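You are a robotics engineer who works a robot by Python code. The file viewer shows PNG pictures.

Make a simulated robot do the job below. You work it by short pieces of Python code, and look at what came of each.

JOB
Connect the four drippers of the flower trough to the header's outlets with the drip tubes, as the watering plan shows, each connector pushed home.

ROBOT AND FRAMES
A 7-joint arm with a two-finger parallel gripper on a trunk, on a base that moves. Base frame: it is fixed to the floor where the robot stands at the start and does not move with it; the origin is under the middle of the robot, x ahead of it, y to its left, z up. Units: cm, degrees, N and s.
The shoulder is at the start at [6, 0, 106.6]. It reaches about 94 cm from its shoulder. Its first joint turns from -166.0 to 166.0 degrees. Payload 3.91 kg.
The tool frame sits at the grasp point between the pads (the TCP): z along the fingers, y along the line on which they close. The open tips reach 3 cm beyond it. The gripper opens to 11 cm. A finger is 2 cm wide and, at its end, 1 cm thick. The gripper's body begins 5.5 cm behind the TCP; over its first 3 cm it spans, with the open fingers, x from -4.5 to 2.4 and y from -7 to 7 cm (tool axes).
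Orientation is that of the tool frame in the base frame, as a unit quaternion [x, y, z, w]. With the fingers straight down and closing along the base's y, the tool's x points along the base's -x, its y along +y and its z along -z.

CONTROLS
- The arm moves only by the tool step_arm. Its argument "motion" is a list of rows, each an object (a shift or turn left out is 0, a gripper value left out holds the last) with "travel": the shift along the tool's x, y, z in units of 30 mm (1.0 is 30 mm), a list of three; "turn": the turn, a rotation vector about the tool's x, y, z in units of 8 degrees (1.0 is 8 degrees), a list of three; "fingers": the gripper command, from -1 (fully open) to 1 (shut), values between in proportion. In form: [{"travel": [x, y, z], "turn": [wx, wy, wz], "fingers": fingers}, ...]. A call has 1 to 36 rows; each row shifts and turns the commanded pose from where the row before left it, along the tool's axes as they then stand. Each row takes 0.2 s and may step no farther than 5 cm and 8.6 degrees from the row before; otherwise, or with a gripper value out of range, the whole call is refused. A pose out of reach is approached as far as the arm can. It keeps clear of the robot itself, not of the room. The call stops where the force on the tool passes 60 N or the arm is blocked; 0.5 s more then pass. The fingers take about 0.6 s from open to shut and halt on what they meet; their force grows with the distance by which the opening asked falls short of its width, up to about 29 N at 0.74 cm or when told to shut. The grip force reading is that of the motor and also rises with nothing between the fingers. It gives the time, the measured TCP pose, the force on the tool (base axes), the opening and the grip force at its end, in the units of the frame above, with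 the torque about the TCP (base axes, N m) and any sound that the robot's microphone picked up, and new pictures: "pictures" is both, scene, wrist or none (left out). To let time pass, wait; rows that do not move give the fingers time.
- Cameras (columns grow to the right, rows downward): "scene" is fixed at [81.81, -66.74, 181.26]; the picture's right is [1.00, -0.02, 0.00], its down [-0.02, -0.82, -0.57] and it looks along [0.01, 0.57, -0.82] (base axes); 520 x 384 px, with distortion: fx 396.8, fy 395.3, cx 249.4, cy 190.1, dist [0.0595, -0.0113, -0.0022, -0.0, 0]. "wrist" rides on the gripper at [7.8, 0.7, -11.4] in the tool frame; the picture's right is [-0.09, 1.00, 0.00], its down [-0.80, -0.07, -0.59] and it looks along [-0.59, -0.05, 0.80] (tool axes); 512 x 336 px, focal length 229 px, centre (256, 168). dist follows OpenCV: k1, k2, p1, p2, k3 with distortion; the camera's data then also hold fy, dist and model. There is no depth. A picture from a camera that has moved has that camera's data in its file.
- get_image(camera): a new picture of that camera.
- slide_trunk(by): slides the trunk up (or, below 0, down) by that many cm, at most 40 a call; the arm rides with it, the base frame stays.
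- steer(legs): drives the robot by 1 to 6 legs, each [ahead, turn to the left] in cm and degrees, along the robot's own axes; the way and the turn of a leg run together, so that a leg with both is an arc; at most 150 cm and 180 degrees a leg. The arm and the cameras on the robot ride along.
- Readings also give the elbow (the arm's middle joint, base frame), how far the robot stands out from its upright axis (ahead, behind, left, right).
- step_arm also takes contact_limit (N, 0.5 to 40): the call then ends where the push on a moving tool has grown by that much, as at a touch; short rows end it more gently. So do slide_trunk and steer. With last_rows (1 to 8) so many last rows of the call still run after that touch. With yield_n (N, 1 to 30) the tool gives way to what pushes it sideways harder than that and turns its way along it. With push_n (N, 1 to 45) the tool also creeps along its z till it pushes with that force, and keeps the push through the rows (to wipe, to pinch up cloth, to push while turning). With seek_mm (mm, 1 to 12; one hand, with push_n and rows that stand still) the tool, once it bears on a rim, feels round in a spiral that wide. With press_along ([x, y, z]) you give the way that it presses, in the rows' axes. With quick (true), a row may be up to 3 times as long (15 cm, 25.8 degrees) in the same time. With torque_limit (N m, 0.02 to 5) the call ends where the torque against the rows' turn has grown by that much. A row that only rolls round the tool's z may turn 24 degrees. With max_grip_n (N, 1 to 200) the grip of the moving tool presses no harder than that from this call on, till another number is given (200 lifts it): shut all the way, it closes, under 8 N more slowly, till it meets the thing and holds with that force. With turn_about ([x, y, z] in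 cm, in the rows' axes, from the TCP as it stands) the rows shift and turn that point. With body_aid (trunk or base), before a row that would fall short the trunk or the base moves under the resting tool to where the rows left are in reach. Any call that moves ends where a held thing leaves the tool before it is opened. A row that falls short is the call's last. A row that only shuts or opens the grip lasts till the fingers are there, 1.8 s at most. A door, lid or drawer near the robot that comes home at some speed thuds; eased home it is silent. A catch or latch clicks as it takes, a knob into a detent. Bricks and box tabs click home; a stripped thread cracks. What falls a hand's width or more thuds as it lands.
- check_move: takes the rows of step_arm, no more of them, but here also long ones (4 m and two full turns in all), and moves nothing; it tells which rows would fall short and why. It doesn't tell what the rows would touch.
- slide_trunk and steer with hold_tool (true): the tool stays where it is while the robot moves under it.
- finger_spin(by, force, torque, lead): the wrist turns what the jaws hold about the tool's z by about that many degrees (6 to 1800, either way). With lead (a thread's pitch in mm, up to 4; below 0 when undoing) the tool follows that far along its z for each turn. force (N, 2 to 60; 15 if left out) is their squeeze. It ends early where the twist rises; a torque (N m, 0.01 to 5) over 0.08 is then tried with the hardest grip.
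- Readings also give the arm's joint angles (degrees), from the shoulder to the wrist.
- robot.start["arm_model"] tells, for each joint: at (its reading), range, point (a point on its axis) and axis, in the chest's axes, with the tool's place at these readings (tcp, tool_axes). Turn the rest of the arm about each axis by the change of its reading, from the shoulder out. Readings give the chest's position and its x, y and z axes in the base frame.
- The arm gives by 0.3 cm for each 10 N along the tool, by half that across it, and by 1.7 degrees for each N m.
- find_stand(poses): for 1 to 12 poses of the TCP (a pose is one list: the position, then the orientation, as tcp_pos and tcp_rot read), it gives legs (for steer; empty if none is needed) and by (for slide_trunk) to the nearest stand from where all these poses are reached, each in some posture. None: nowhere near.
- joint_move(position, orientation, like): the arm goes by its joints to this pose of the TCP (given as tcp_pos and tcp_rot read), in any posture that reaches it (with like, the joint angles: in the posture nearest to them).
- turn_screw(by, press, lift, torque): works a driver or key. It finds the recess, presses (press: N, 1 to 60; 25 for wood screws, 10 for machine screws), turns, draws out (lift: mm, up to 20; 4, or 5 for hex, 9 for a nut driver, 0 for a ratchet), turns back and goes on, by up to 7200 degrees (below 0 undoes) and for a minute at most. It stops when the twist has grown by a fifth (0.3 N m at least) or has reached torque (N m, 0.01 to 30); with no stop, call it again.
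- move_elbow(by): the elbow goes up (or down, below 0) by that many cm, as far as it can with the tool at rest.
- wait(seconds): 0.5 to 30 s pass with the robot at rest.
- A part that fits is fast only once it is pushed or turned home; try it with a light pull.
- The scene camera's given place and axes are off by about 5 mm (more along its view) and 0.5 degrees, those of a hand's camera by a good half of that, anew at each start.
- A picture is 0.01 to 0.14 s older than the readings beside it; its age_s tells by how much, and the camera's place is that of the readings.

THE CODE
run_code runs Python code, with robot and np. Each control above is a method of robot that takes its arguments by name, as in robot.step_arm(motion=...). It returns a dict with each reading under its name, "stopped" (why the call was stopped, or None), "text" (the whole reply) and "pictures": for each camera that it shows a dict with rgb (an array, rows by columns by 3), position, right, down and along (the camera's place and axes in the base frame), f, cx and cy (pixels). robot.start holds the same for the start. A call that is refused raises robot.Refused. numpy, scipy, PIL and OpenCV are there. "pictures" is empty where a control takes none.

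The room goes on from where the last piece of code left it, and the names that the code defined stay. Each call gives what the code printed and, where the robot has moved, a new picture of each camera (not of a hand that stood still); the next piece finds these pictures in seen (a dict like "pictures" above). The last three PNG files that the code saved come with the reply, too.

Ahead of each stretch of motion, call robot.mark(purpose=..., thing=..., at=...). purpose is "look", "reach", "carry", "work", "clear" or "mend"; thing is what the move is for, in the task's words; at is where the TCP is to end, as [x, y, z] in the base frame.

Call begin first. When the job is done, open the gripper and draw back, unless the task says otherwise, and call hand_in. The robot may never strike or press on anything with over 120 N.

Request:
begin()

```text
The code runs in /workdir/runs/start0.
t: 0.0
tcp_pos: [41.54, -22.62, 112.15]
tcp_rot: [0.0, 1.0, 0.0, 0.0]
wrist_force: [-0.8, 0.1, 0.1]
wrist_torque: [0.02, 0.0, 0.0]
gripper_width: 10.98
gripper_force: 0.1
joint angles: [5.8, 8.5, -29.5, 107.0, 4.6, 65.7, -37.0]
elbow: [14.37, -2.9, 143.71]
trunk travel left (down, up): [-51.1, 9.9]
robot x, y, heading: [-0.08, 0.11, 0.0]
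stands out: [47.1, 25.0, 25.8, 29.6]
chest position: [0.03, -0.01, 106.54]
chest axes: [[1.0, 0.0, 0.0], [0.0, 1.0, 0.0], [0.0, 0.0, 1.0]]
at 0 s; pictures: scene, wrist
```

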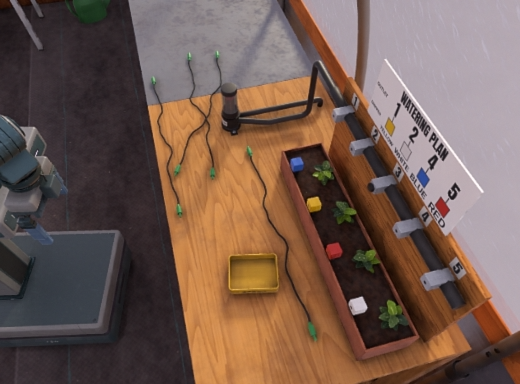

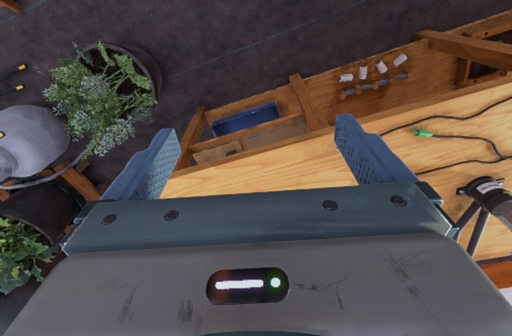

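```python
from PIL import Image
import cv2
print(robot.start.keys())
print(robot.start['text'])
print(robot.start['arm_model'])
for k,p in robot.start['pictures'].items():
    print(k,{a:b for a,b in p.items() if a!='rgb'})
def save(img,name,box=None,s=3):
    im=Image.fromarray(np.asarray(img).astype(np.uint8))
    if box: im=im.crop(box)
    im=im.resize((int(im.width*s),int(im.height*s)),Image.LANCZOS); im.save(name)
S0=robot.start['pictures']['scene']; W0=robot.start['pictures']['wrist']
save(S0['rgb'],'a.png',s=3)
save(S0['rgb'],'b.png',box=(270,40,500,370),s=4.5)
save(W0['rgb'],'c.png',s=3)
```

```text
dict_keys(['stopped', 'text', 't', 'tcp_pos', 'tcp_rot', 'wrist_force', 'wrist_torque', 'gripper_width', 'gripper_force', 'joint angles', 'elbow', 'trunk travel left (down, up)', 'robot x, y, heading', 'stands out', 'chest position', 'chest axes', 'pictures', 'arm_model'])
t: 0.0
tcp_pos: [41.54, -22.62, 112.15]
tcp_rot: [0.0, 1.0, 0.0, 0.0]
wrist_force: [-0.8, 0.1, 0.1]
wrist_torque: [0.02, 0.0, 0.0]
gripper_width: 10.98
gripper_force: 0.1
joint angles: [5.8, 8.5, -29.5, 107.0, 4.6, 65.7, -37.0]
elbow: [14.37, -2.9, 143.71]
trunk travel left (down, up): [-51.1, 9.9]
robot x, y, heading: [-0.08, 0.11, 0.0]
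stands out: [47.1, 25.0, 25.8, 29.6]
chest position: [0.03, -0.01, 106.54]
chest axes: [[1.0, 0.0, 0.0], [0.0, 1.0, 0.0], [0.0, 0.0, 1.0]]
{'at': [5.84, 8.47, -29.5, 107.0, 4.56, 65.68, -36.95], 'range': [[-164.0, 164.0], [-84.0, 118.0], [-147.0, 147.0], [2.0, 147.0], [-164.0, 164.0], [-115.0, 115.0], [-172.0, 172.0]], 'point': [[6.0, 0.0, -15.99], [6.0, 0.0, 0.01], [7.67, -0.17, 11.28], [14.61, -2.76, 37.11], [24.19, -9.59, 35.93], [41.52, -22.63, 26.13], [41.52, -22.63, 19.13]], 'axis': [[0.0, 0.0, -1.0], [0.1018, 0.9948, 0.0], [0.1466, -0.015, 0.9891], [0.5732, 0.8162, -0.0725], [0.7282, -0.5479, -0.4118], [0.6013, 0.799, 0.0], [0.0001, -0.0001, -1.0]], 'slides': [False, False, False, False, False, False, False], 'tcp': [41.52, -22.63, 5.63], 'tool_axes': [[-1.0, 0.0001, -0.0001], [0.0001, 1.0, -0.0001], [0.0001, -0.0001, -1.0]]}
scene {'position': array([ 81.81, -66.74, 181.26]), 'right': array([ 0.9998, -0.02  ,  0.    ]), 'down': array([-0.0164, -0.8228, -0.5681]), 'along': array([ 0.0114,  0.568 , -0.8229]), 'f': 396.8, 'cx': 249.4, 'cy': 190.1, 'fy': 395.3, 'dist': array([ 0.0595, -0.0113, -0.0022, -0.    ,  0.    ]), 'model': 'radial', 'age_s': 0.073}
wrist {'position': array([ 33.53, -21.87, 123.62]), 'right': array([8.770e-02, 9.961e-01, 4.000e-04]), 'down': array([ 0.8001, -0.0707,  0.5956]), 'along': array([ 0.5934, -0.052 , -0.8033]), 'f': 229.2, 'cx': 256.0, 'cy': 168.0, 'age_s': 0.083}
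at 0 s; pictures: a.png, b.png, c.png
```

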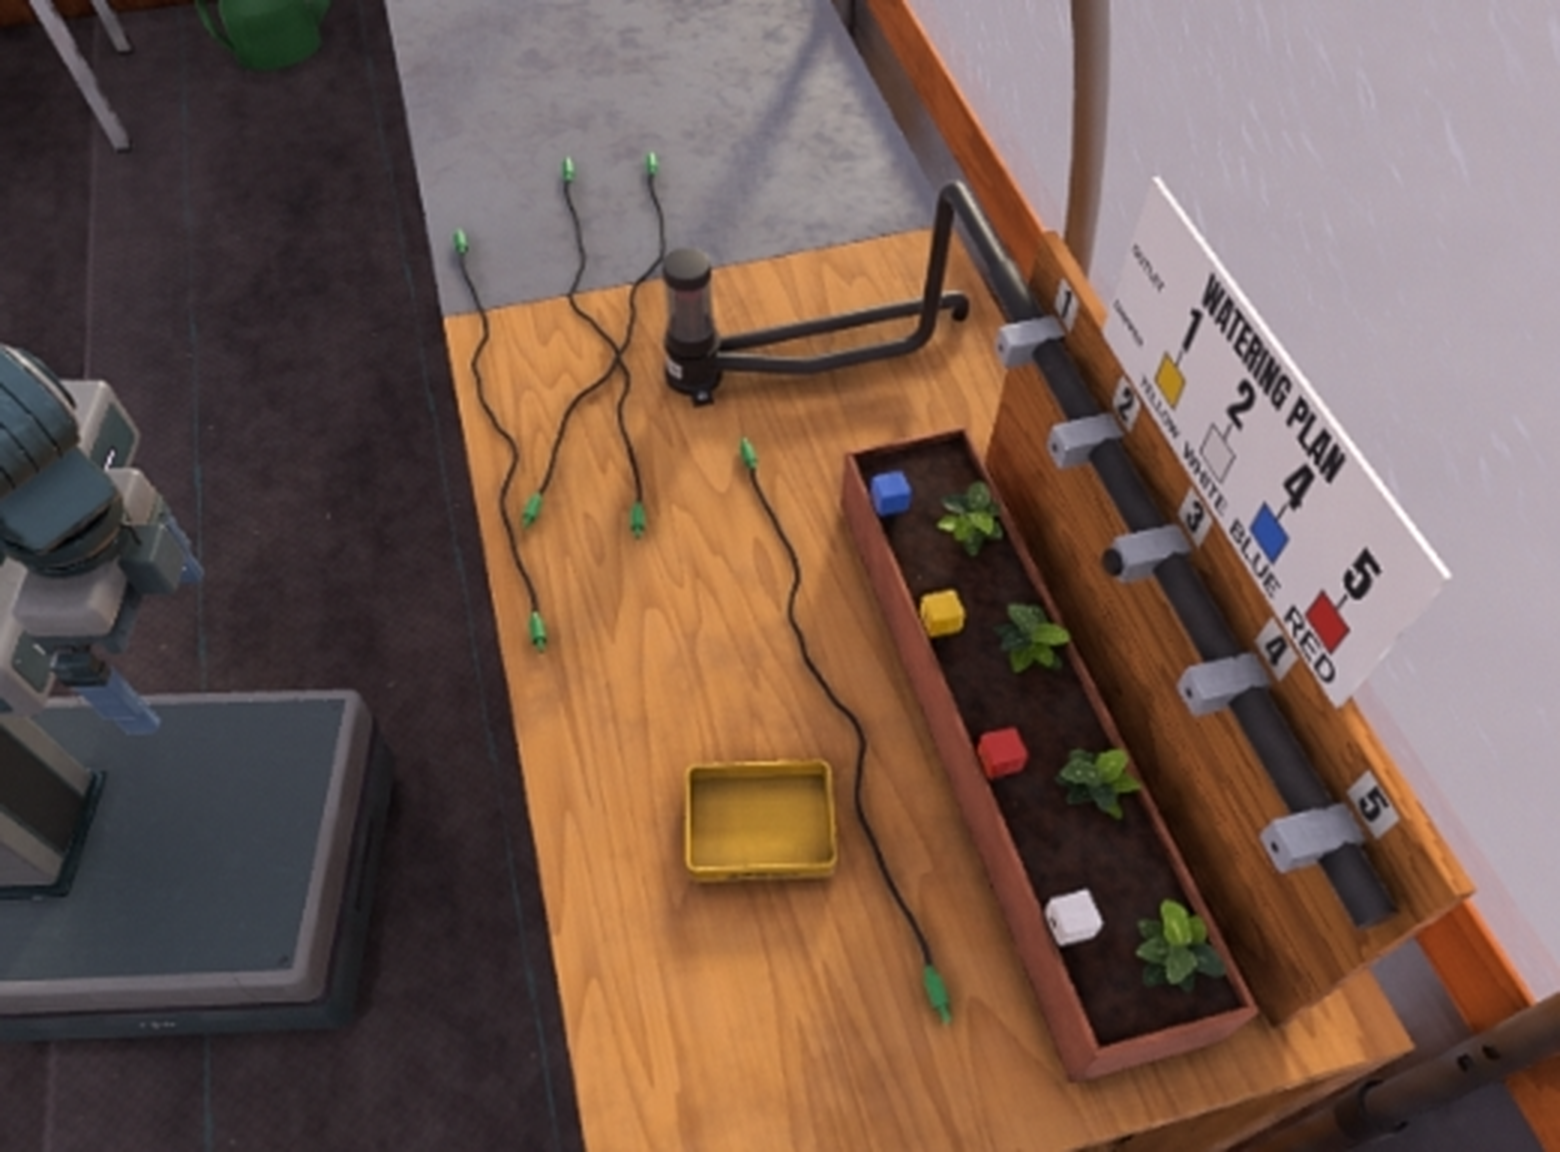

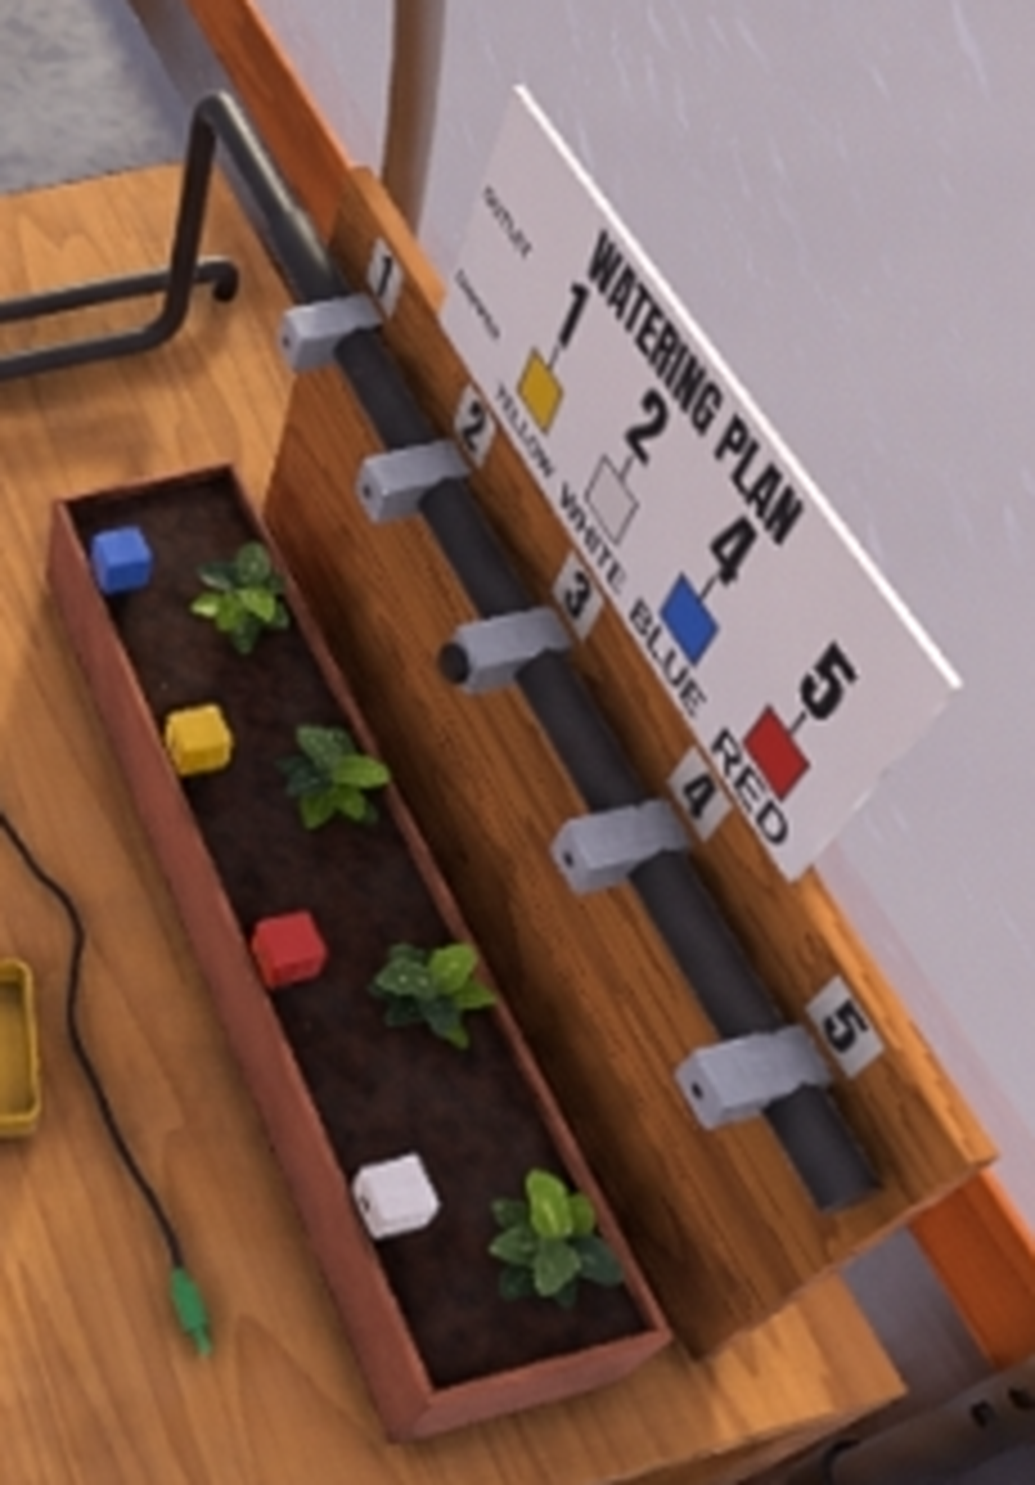

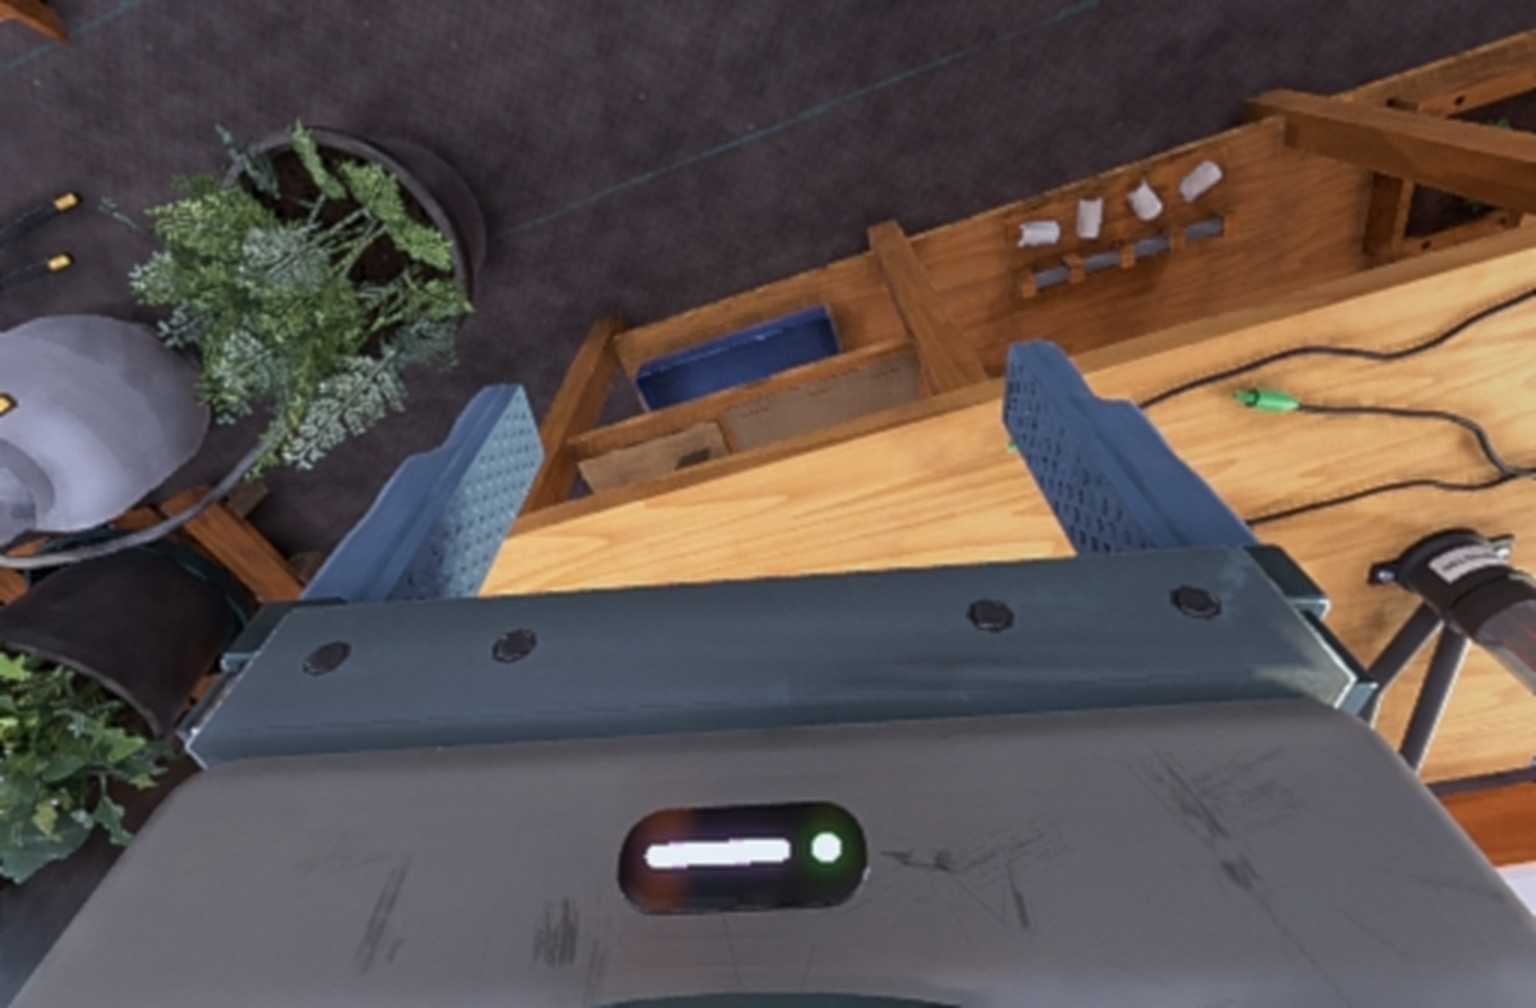

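```python
from scipy.spatial.transform import Rotation as Rot, Slerp
np.set_printoptions(precision=2,suppress=True,linewidth=150)
def grab(cam,n=6):
    ps=[robot.get_image(camera=cam)['pictures'][cam] for i in range(n)]
    p=dict(ps[-1]); p['rgb']=np.mean([q['rgb'].astype(float) for q in ps],0); return p
def Kof(p): return np.array([[p['f'],0,p['cx']],[0,p.get('fy',p['f']),p['cy']],[0,0,1.]])
def Rof(p): return np.array([p['right'],p['down'],p['along']]).T
def ray(p,uv):
    d=np.asarray(p.get('dist',np.zeros(5)),float)
    n=cv2.undistortPoints(np.array([[uv]],float),Kof(p),d)[0,0]
    v=Rof(p)@np.array([n[0],n[1],1]); return np.array(p['position'],float),v/np.linalg.norm(v)
def proj(p,X):
    X=np.atleast_2d(np.array(X,float)); c=(X-p['position'])@Rof(p)
    uv,_=cv2.projectPoints(c,np.zeros(3),np.zeros(3),Kof(p),np.asarray(p.get('dist',np.zeros(5)),float)); return uv[:,0].squeeze()
def onz(p,uv,z):
    o,v=ray(p,uv); return o+v*(z-o[2])/v[2]
def tri(*obs):
    A=np.zeros((3,3));b=np.zeros(3); rs=[ray(p,uv) for p,uv in obs]
    for o,v in rs:
        M=np.eye(3)-np.outer(v,v);A+=M;b+=M@o
    X=np.linalg.solve(A,b); return X,np.array([np.linalg.norm(np.cross(X-o,v)) for o,v in rs])
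from PIL import ImageDraw
def zoom(p,box,s=8,step=10,pts=None,gam=1):
    img=p['rgb'] if isinstance(p,dict) else p
    img=255*(np.clip(img,0,255)/255.)**gam
    im=Image.fromarray(img.astype(np.uint8)).crop(box); im=im.resize((int(im.width*s),int(im.height*s)),Image.BICUBIC)
    d=ImageDraw.Draw(im)
    for x in range(int(np.ceil(box[0]/step)*step),box[2],step):
        X=(x-box[0]+.5)*s; d.line([X,0,X,8],fill='yellow'); d.text((X+2,8),str(x),fill='yellow')
    for y in range(int(np.ceil(box[1]/step)*step),box[3],step):
        Y=(y-box[1]+.5)*s; d.line([0,Y,8,Y],fill='yellow'); d.text((10,Y-5),str(y),fill='yellow')
    if pts is not None:
        for u,v in np.atleast_2d(pts):
            X=(u-box[0]+.5)*s;Y=(v-box[1]+.5)*s; d.ellipse([X-2,Y-2,X+2,Y+2],fill='magenta')
    return im
def sheet(ims,name,cols=2):
    w=max(i.width for i in ims);h=max(i.height for i in ims); rows=(len(ims)+cols-1)//cols
    S=Image.new('RGB',(w*cols,h*rows))
    for k,i in enumerate(ims): S.paste(i,((k%cols)*w,(k//cols)*h))
    S.save(name)
S0=grab('scene',10); W0=grab('wrist',10)
zoom(S0,(140,40,290,230),6).save('a.png')
zoom(W0,(330,80,512,260),6).save('b.png')
print(robot.get_image(camera='scene')['text'])
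```

```text
taken
at 0 s; pictures: a.png, b.png
```

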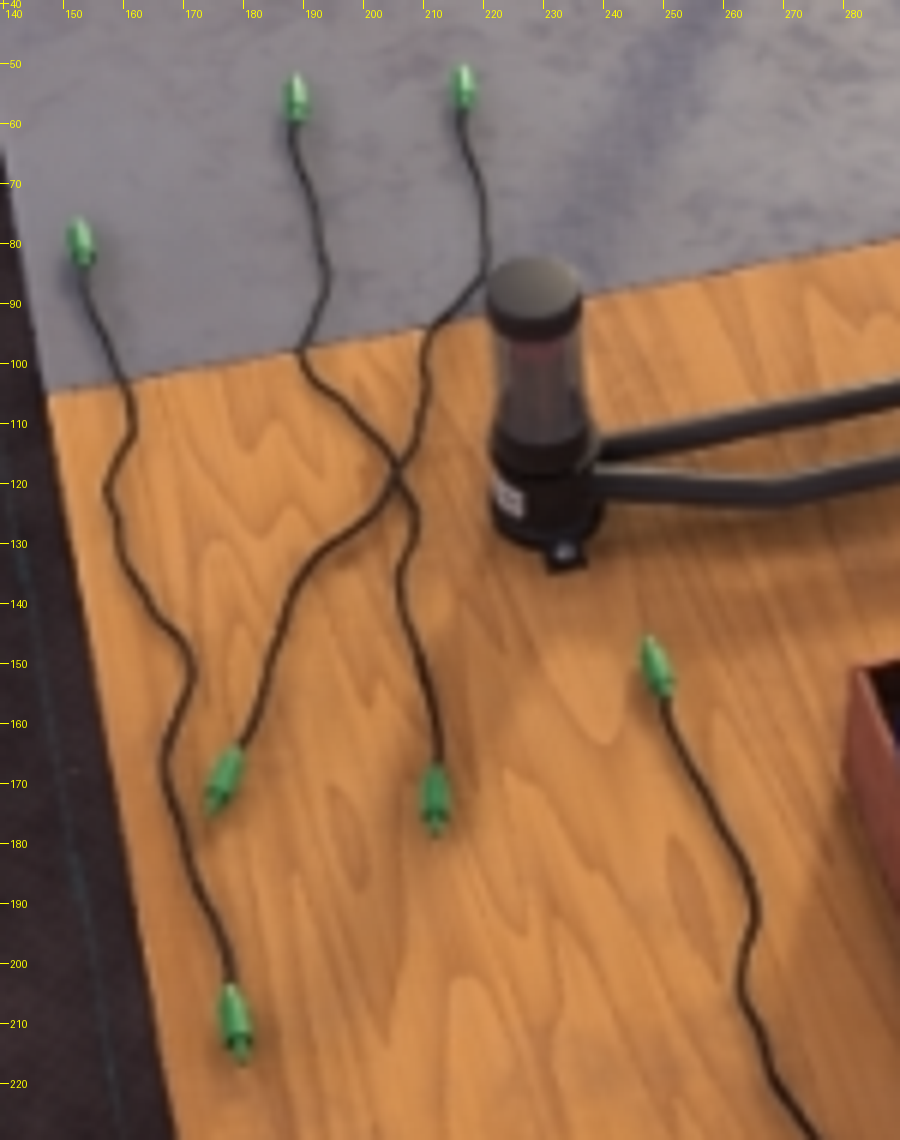

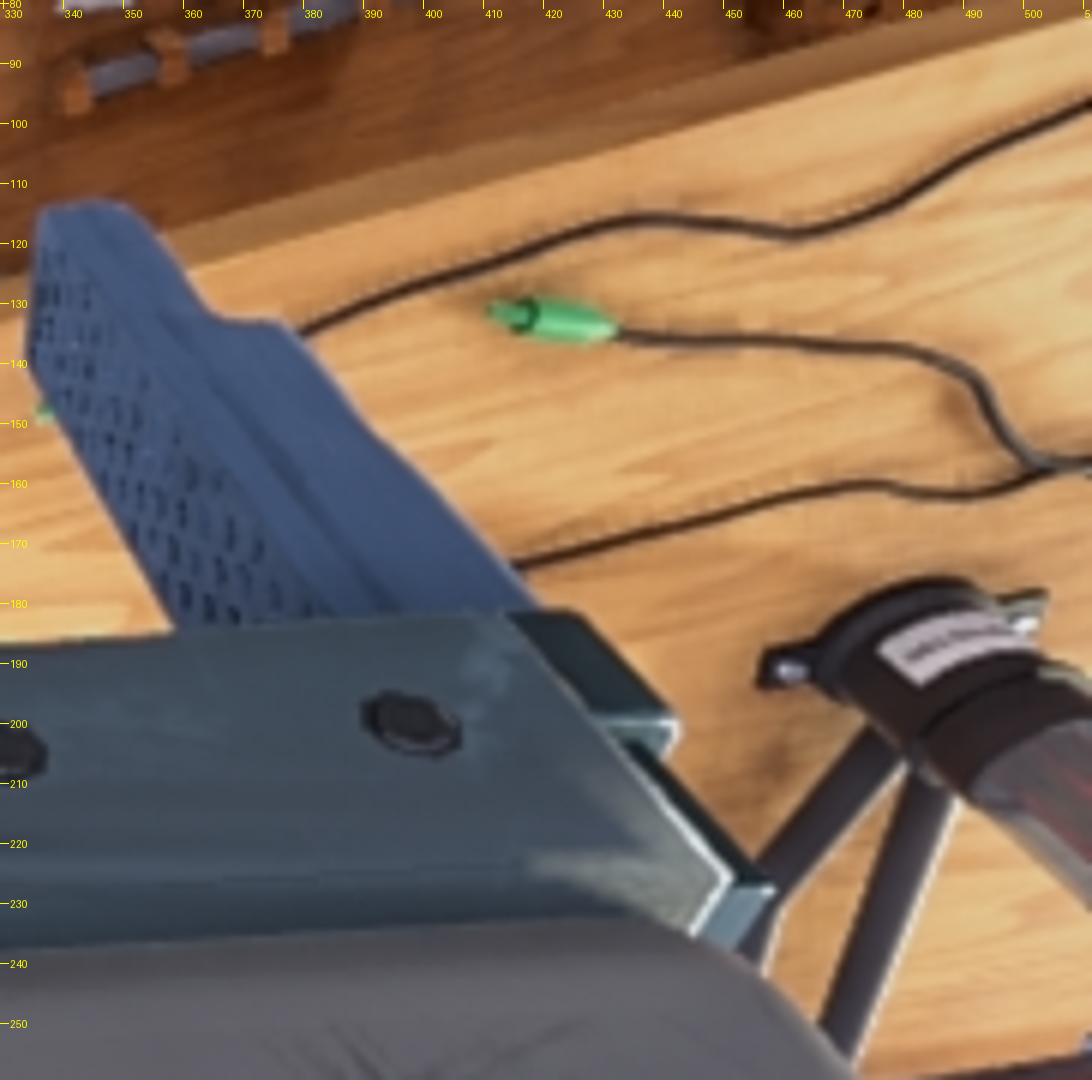

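```python
print(tri((S0,(176.8,169)),(W0,(423,133))))
print(tri((S0,(174.5,175.3)),(W0,(411,131.3))))
print(tri((S0,(205.7,118.5)),(W0,(504,157.3))))
print(tri((S0,(233.7,131.5)),(W0,(461,190.7))))
print(tri((S0,(180,216.5)),(W0,(335.5,148.5))))
zoom(S0,(220,130,370,350),5).save('a.png')
zoom(S0,(270,90,440,270),7).save('b.png')
zoom(S0,(310,200,480,370),7).save('c.png')
```

```text
(array([59.98, 12.07, 79.52]), array([0.14, 0.14]))
(array([59.43,  9.54, 79.4 ]), array([0.21, 0.21]))
(array([68.49, 34.04, 79.32]), array([0.66, 0.66]))
(array([78.32, 28.01, 79.42]), array([0.31, 0.31]))
(array([62.36, -6.1 , 79.6 ]), array([0.32, 0.32]))
at 0 s; pictures: a.png, b.png, c.png
```

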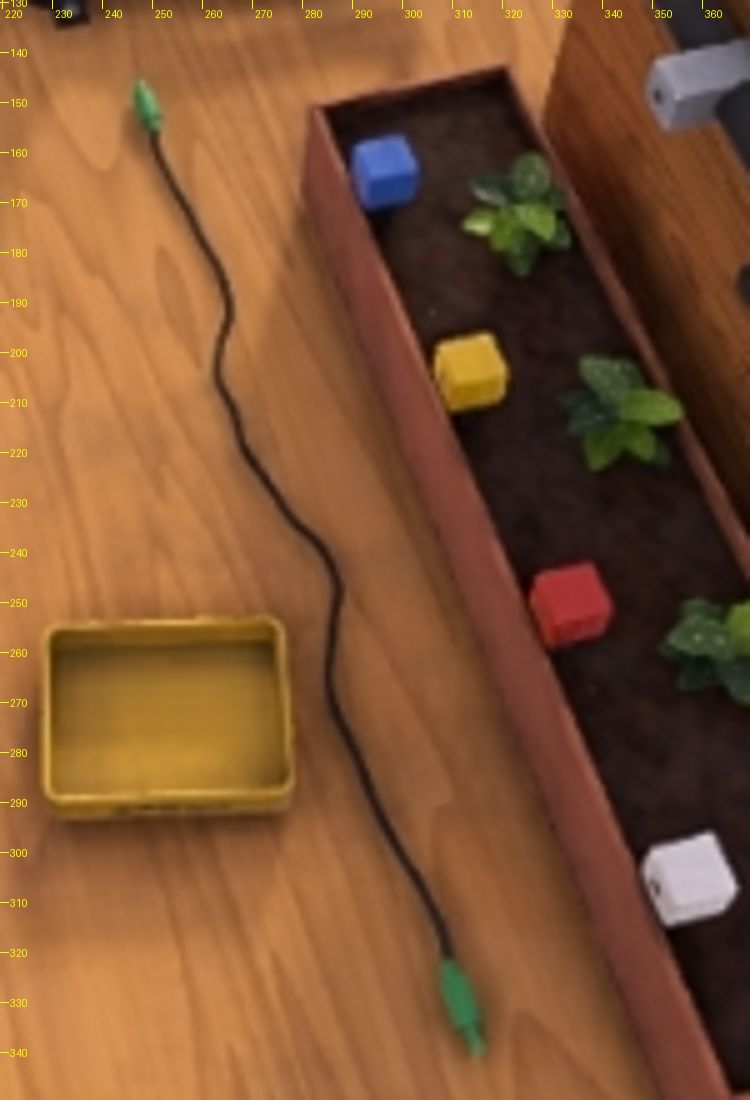

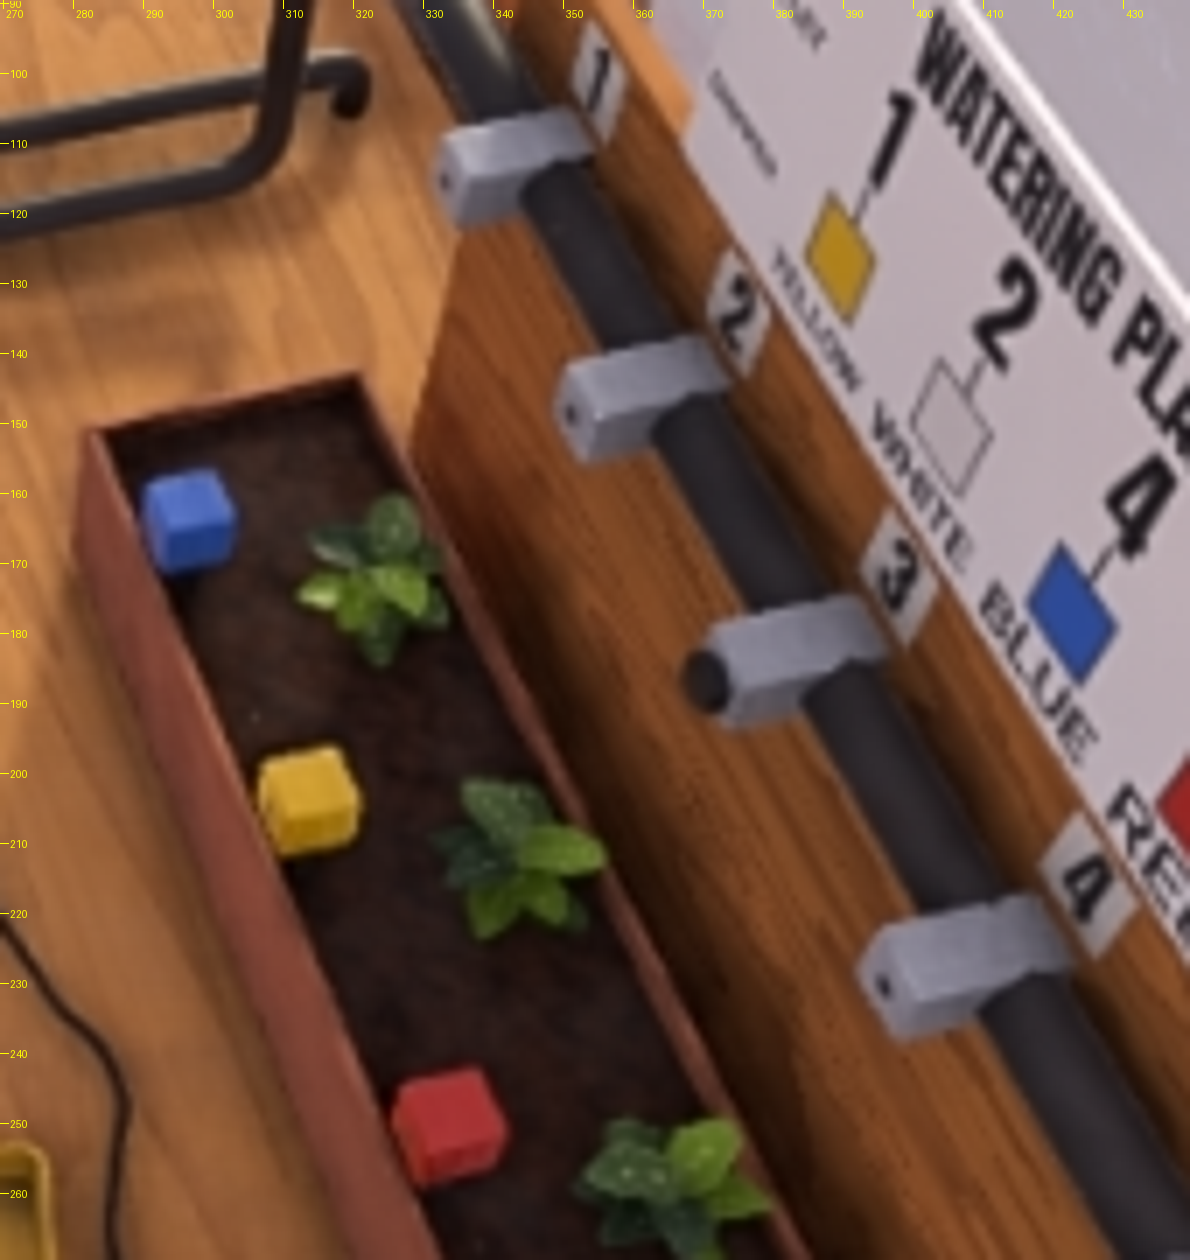

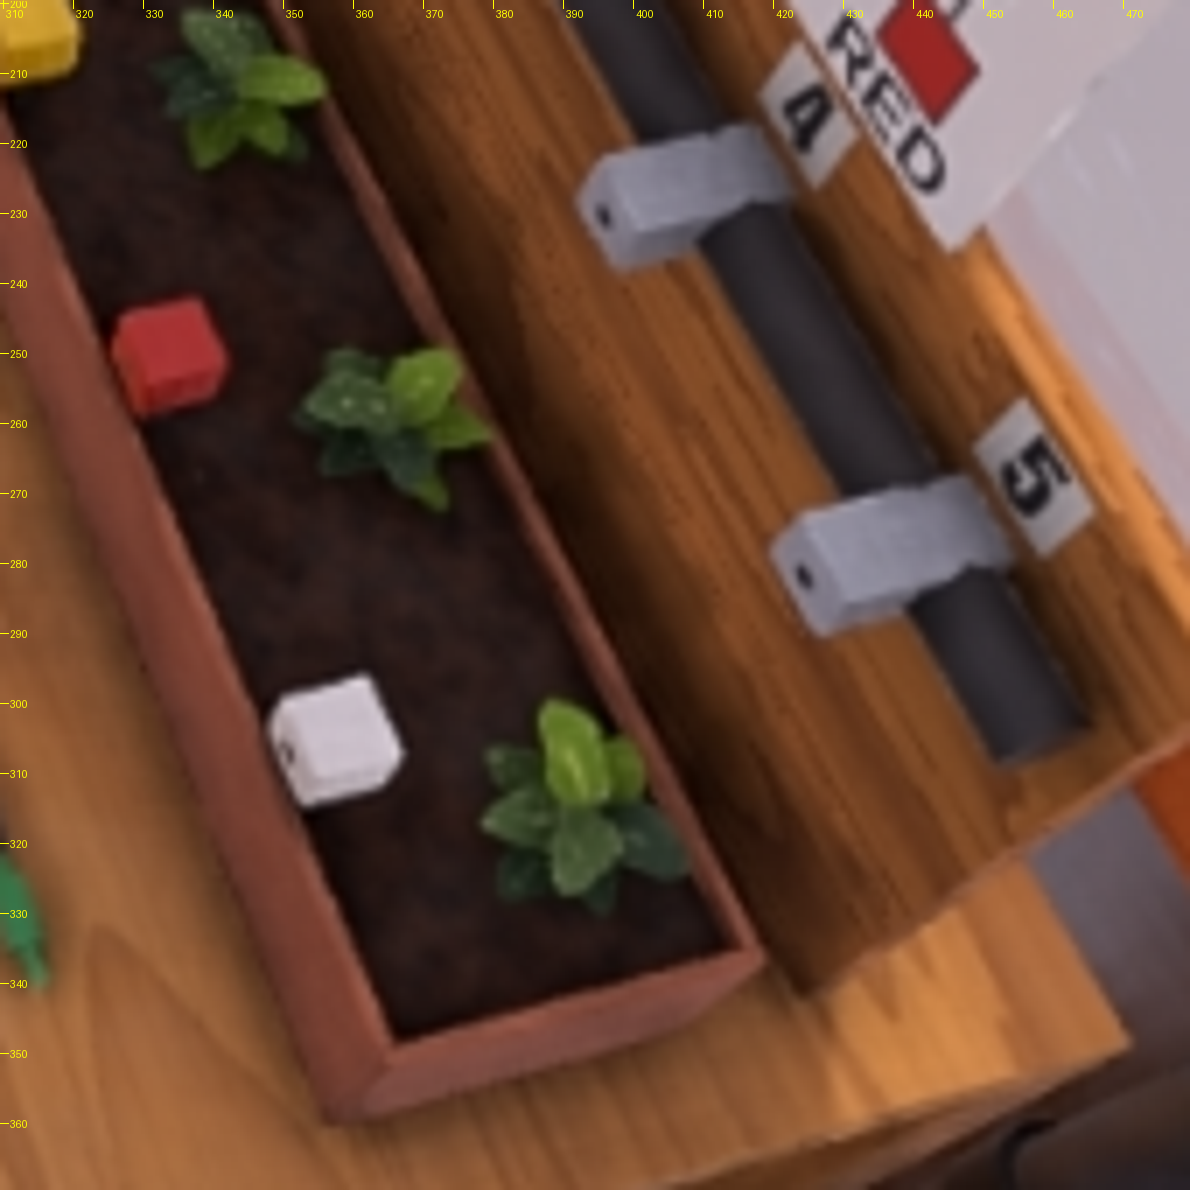

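```python
ZT=78.8
def zp(pts,box,s): return [(box[0]+x/s-.5,box[1]+y/s-.5) for x,y in pts]
tubes={
'A':zp([(78,217),(83,265),(86,305),(128,385),(133,430),(108,485),(122,560),(158,615),(185,640),(192,680),(170,725),(166,770),(195,880),(228,950),(232,985),(243,1064)],(140,40),6),
'B':zp([(298,73),(295,122),(292,150),(315,205),(326,280),(302,350),(315,380),(370,425),(398,470),(415,515),(400,590),(425,680),(440,740),(438,767),(435,836)],(140,40),6),
'C':zp([(465,65),(463,110),(465,140),(483,195),(486,275),(432,330),(424,400),(398,475),(375,518),(310,565),(280,630),(262,710),(240,748),(212,816)],(140,40),6),
'D':zp([(140,80),(153,130),(165,180),(215,262),(229,305),(217,370),(243,450),(290,515),(325,548),(339,590),(329,660),(334,710),(380,825),(435,915),(450,958),(481,1054)],(220,130),5)}
TW={}
for k,v in tubes.items():
    P=np.array([onz(S0,u,ZT+.5) for u in v]);TW[k]=P
    print(k,'len',np.linalg.norm(np.diff(P,axis=0),axis=1).sum(),P[0],P[1],P[-2],P[-1],np.linalg.norm(P[0]-P[1]),np.linalg.norm(P[-1]-P[-2]))
e=[onz(S0,u,ZT) for u in zp([(385,0),(445,318),(583,1150),(1413,1046),(955,228)],(0,0),3)]
print(np.array(e)); 
d=e[1]-e[2]; print('edge heading',np.degrees(np.arctan2(d[1],d[0])))
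d=e[4]-e[3]; print('edge heading',np.degrees(np.arctan2(d[1],d[0])))
d=e[4]-e[1]; print('edge heading',np.degrees(np.arctan2(d[1],d[0])))
print('board foot',onz(S0,(424.5,341.5),ZT),onz(S0,(328.5,152),ZT))
print('trough foot',onz(S0,(356.5,360),ZT),onz(S0,(280,168),ZT))
for z in (86,88,90): print(z,[onz(S0,u,z) for u in [(363.5,350),(418.5,336.5),(282,150.5),(321,142.5)]])
for z in (104,108,112): print(z,[onz(S0,u,z) for u in [(333,115),(351.2,148.5),(395.7,230.3),(424.4,281.7),(465,301)]])
for z in (90,92,94): print(z,[onz(S0,u,z) for u in [(291,165),(307.7,206),(327.5,252.5),(350.7,307)]])
print('tray',[onz(S0,u,ZT+4) for u in [(228,254),(276,253),(278,289),(228,290)]])
```

```text
A len 67.425223833647 [46.94 58.14 79.3 ] [47.76 53.56 79.3 ] [61.44 -0.98 79.3 ] [62.36 -5.67 79.3 ] 4.650879203183223 4.78316483321973
B len 67.37869319534595 [60.11 72.69 79.3 ] [60.23 67.53 79.3 ] [71.42 12.89 79.3 ] [71.41  8.25 79.3 ] 5.155216058583006 4.646970734443544
C len 67.08115655816069 [71.39 73.41 79.3 ] [71.37 68.64 79.3 ] [60.63 14.4  79.3 ] [59.51  9.79 79.3 ] 4.768736992394878 4.741059044446771
D len 67.42125367753104 [82.95 22.04 79.3 ] [83.73 17.64 79.3 ] [ 97.61 -37.09  79.3 ] [ 98.61 -41.75  79.3 ] 4.468234491441307 4.762821405059911
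[[ 29.85 111.08  78.8 ]
 [ 46.92  42.34  78.8 ]
 [ 69.21 -50.49  78.8 ]
 [135.67 -43.75  78.8 ]
 [110.89  57.69  78.8 ]]
edge heading 103.5060304798488
edge heading 103.72977183130831
edge heading 13.497660901493454
board foot [125.18 -42.16  78.8 ] [110.03  19.    78.8 ]
trough foot [107.89 -46.25  78.8 ] [93.38 12.57 78.8 ]
86 [array([108.02, -45.61,  86.  ]), array([121.09, -42.79,  86.  ]), array([93.63, 13.92, 86.  ]), array([106.19,  16.95,  86.  ])]
88 [array([107.47, -46.05,  88.  ]), array([120.27, -43.29,  88.  ]), array([93.38, 12.22, 88.  ]), array([105.68,  15.19,  88.  ])]
90 [array([106.92, -46.5 ,  90.  ]), array([119.44, -43.8 ,  90.  ]), array([93.13, 10.53, 90.  ]), array([105.17,  13.43,  90.  ])]
104 [array([105.99,  10.89, 104.  ]), array([108.97,  -1.07, 104.  ]), array([114.76, -24.84, 104.  ]), array([117.72, -36.7 , 104.  ]), array([124.4 , -40.71, 104.  ])]
108 [array([104.74,   6.88, 108.  ]), array([107.56,  -4.47, 108.  ]), array([113.05, -27.01, 108.  ]), array([115.86, -38.26, 108.  ]), array([122.19, -42.06, 108.  ])]
112 [array([103.49,   2.86, 112.  ]), array([106.15,  -7.87, 112.  ]), array([111.35, -29.18, 112.  ]), array([114.  , -39.81, 112.  ]), array([119.99, -43.4 , 112.  ])]
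90 [array([95.39,  4.94, 90.  ]), array([98.8 , -9.34, 90.  ]), array([102.32, -23.28,  90.  ]), array([105.78, -37.13,  90.  ])]
92 [array([95.1 ,  3.37, 92.  ]), array([ 98.43, -10.6 ,  92.  ]), array([101.87, -24.24,  92.  ]), array([105.25, -37.78,  92.  ])]
94 [array([94.8,  1.8, 94. ]), array([ 98.06, -11.85,  94.  ]), array([101.42, -25.19,  94.  ]), array([104.73, -38.43,  94.  ])]
tray [array([ 76.95, -19.79,  82.8 ]), array([ 89.98, -19.75,  82.8 ]), array([ 89.89, -29.88,  82.8 ]), array([ 77.07, -29.89,  82.8 ])]
at 0 s; pictures: none, as the robot has not moved
```

```python
HB=np.radians(13.55)
RB=np.array([[np.cos(HB),-np.sin(HB),0],[np.sin(HB),np.cos(HB),0],[0,0,1]])
def B(X): return np.asarray(X,float)@RB      # base->bench
def Wd(X): return np.asarray(X,float)@RB.T   # bench->base
def onplane(p,uv,n,d):
    o,v=ray(p,uv); return o+v*(d-o@n)/(v@n)
R0=Rot.from_quat(robot.start['tcp_rot']).as_matrix(); p0=np.array(robot.start['tcp_pos'])
print('cam in tool',(W0['position']-p0)@R0, R0.T@Rof(W0))
for uv in [(336.5,114),(333.5,141),(358,184),(385,183)]:
    print((onplane(W0,uv,np.array([0,1,0.]),p0[1]+5.49)-p0)@R0)
for uv in [(174,129),(180.5,152),(160,198),(132,199)]:
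    print((onplane(W0,uv,np.array([0,1,0.]),p0[1]-5.49)-p0)@R0)
for z in (0,10,20): print('legs',z,[B(onz(W0,u,z)) for u in [(200,107),(293,75),(418,33),(250,94)]])
for z in (0,25,40): print('pot',z,[B(onz(W0,u,z)) for u in [(162,78),(110,43),(155,102)]])
for z in (5,25,30): print('base',z,[onz(S0,u,z) for u in [(120,231),(108,334),(131,255),(118,342)]])
zoom(S0,(0,100,140,360),5,gam=.7).save('a.png')
```

```text
cam in tool [  8.01   0.75 -11.47] [[-0.09 -0.8  -0.59]
 [ 1.   -0.07 -0.05]
 [-0.   -0.6   0.8 ]]
[1.44 5.49 2.75]
[-0.54  5.49  2.65]
[-0.43  5.49 -2.13]
[ 1.47  5.49 -4.28]
[ 1.3  -5.49  2.78]
[-0.45 -5.49  2.58]
[-0.62 -5.49 -2.01]
[ 1.21 -5.49 -3.96]
legs 0 [array([ 64.  , -74.48,   0.  ]), array([ 63.82, -21.15,   0.  ]), array([64.06, 38.51,  0.  ]), array([ 66.04, -45.47,   0.  ])]
legs 10 [array([ 61.05, -70.81,  10.  ]), array([ 60.88, -21.79,  10.  ]), array([61.1 , 33.04, 10.  ]), array([ 62.92, -44.14,  10.  ])]
legs 20 [array([ 58.09, -67.14,  20.  ]), array([ 57.94, -22.44,  20.  ]), array([58.14, 27.57, 20.  ]), array([ 59.8 , -42.82,  20.  ])]
pot 0 [array([ 43.57, -86.05,   0.  ]), array([  21.62, -100.73,    0.  ]), array([ 53.47, -96.76,   0.  ])]
pot 25 [array([ 40.32, -74.53,  25.  ]), array([ 22.8 , -86.24,  25.  ]), array([ 48.22, -83.08,  25.  ])]
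pot 40 [array([ 38.36, -67.63,  40.  ]), array([ 23.51, -77.55,  40.  ]), array([ 45.06, -74.87,  40.  ])]
base 5 [array([18.96, 31.18,  5.  ]), array([ 22.4, -18.9,   5. ]), array([26.41, 17.84,  5.  ]), array([ 27.21, -22.31,   5.  ])]
base 25 [array([26.09, 20.07, 25.  ]), array([ 29.14, -24.33,  25.  ]), array([32.69,  8.24, 25.  ]), array([ 33.4 , -27.35,  25.  ])]
base 30 [array([27.88, 17.29, 30.  ]), array([ 30.83, -25.69,  30.  ]), array([34.27,  5.84, 30.  ]), array([ 34.95, -28.61,  30.  ])]
at 0 s; pictures: a.png
```

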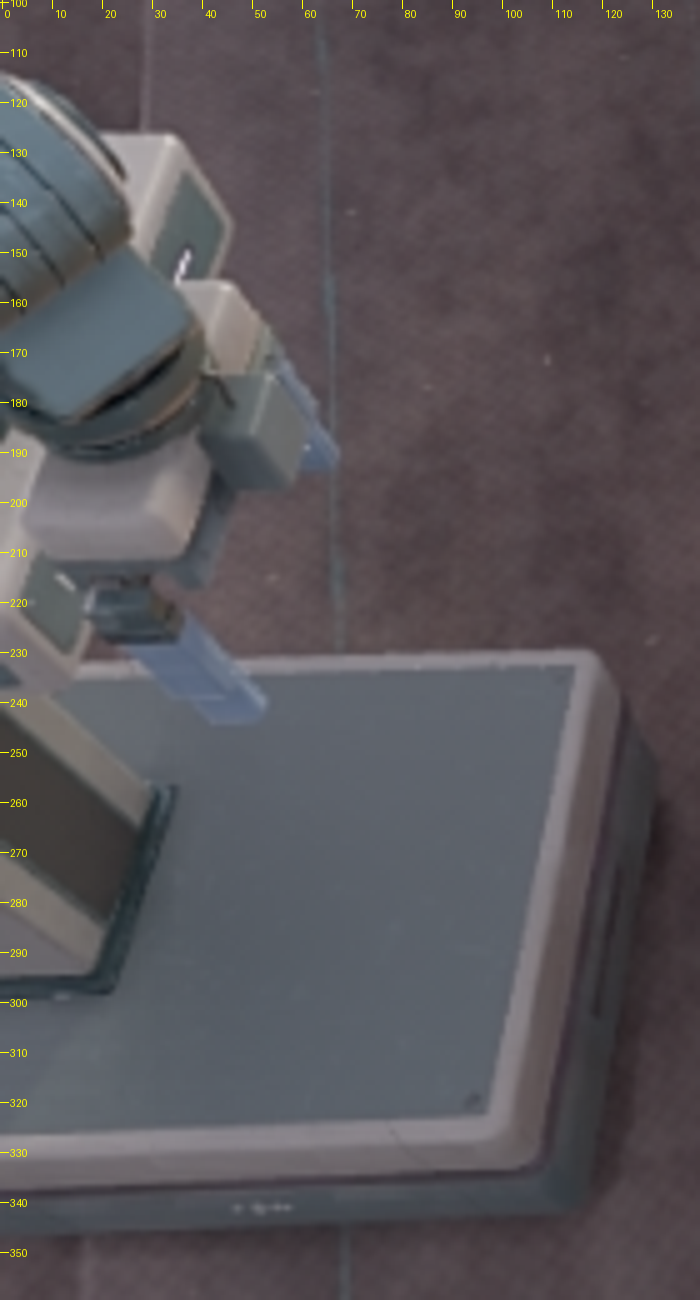

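```python
LOG=[]
def show(r):
    global last
    last=r
    R=Rot.from_quat(r['tcp_rot']).as_matrix(); Rb=RB.T@R
    print('t',r['t'],'stop',r['stopped'],'tcpB',B(r['tcp_pos']),'zB',Rb[:,2],'yB',Rb[:,1],'F_B',B(r['wrist_force']),'w',r['gripper_width'],'gf',r['gripper_force'])
    print('  q',r['joint angles'],'trunk',r['trunk travel left (down, up)'],'base',r['robot x, y, heading'])
    for l in r['text'].split('\n'):
        if l.split(':')[0] not in robot.start.keys(): print('  >>',l)
robot.mark(purpose='reach',thing='drip tube by the trough',at=Wd([71,-47.4,112]).tolist())
r=robot.steer(legs=[[14.9,-61.45],[26.2,75]]); show(r)
print(B([*r['robot x, y, heading'][:2],0]))
```

```text
t 6.2 stop None tcpB [ 70.92 -48.16 112.12] zB [ 0.  0. -1.] yB [0.01 1.   0.  ] F_B [ 0.22 -0.36  0.1 ] w 10.98 gf 0.1
  q [5.8, 8.5, -29.5, 107.0, 4.5, 65.7, -36.9] trunk [-51.1, 9.9] base [34.72, -17.4, 12.8]
[ 29.68 -25.05   0.  ]
at 6 s; pictures: scene, wrist
```

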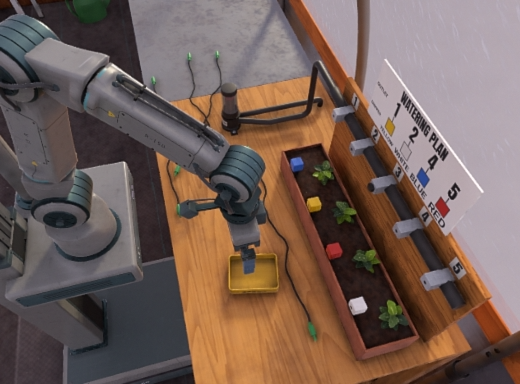

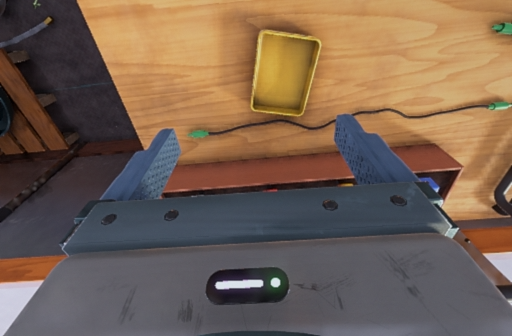

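```python
S1=grab('scene',8); W1=grab('wrist',8)
print(W1['position'],seen['wrist']['position'],last['tcp_pos'],last['tcp_rot'])
R_=Rot.from_quat(last['tcp_rot']).as_matrix()
print('cam in tool',(W1['position']-last['tcp_pos'])@R_)
print(robot.get_image(camera='wrist').keys())
zoom(S1,(160,130,300,300),7,gam=.8).save('a.png')
zoom(W1,(150,20,340,210),6).save('b.png')
zoom(W1,(340,10,512,210),6).save('c.png')
```

```text
[ 72.45 -31.27 123.61] [ 72.45 -31.27 123.61] [80.23, -30.2, 112.12] [-0.112, 0.994, 0.0, 0.0]
cam in tool [  7.82   0.69 -11.49]
dict_keys(['stopped', 'text', 'taken', 'pictures'])
at 6 s; pictures: a.png, b.png, c.png
```

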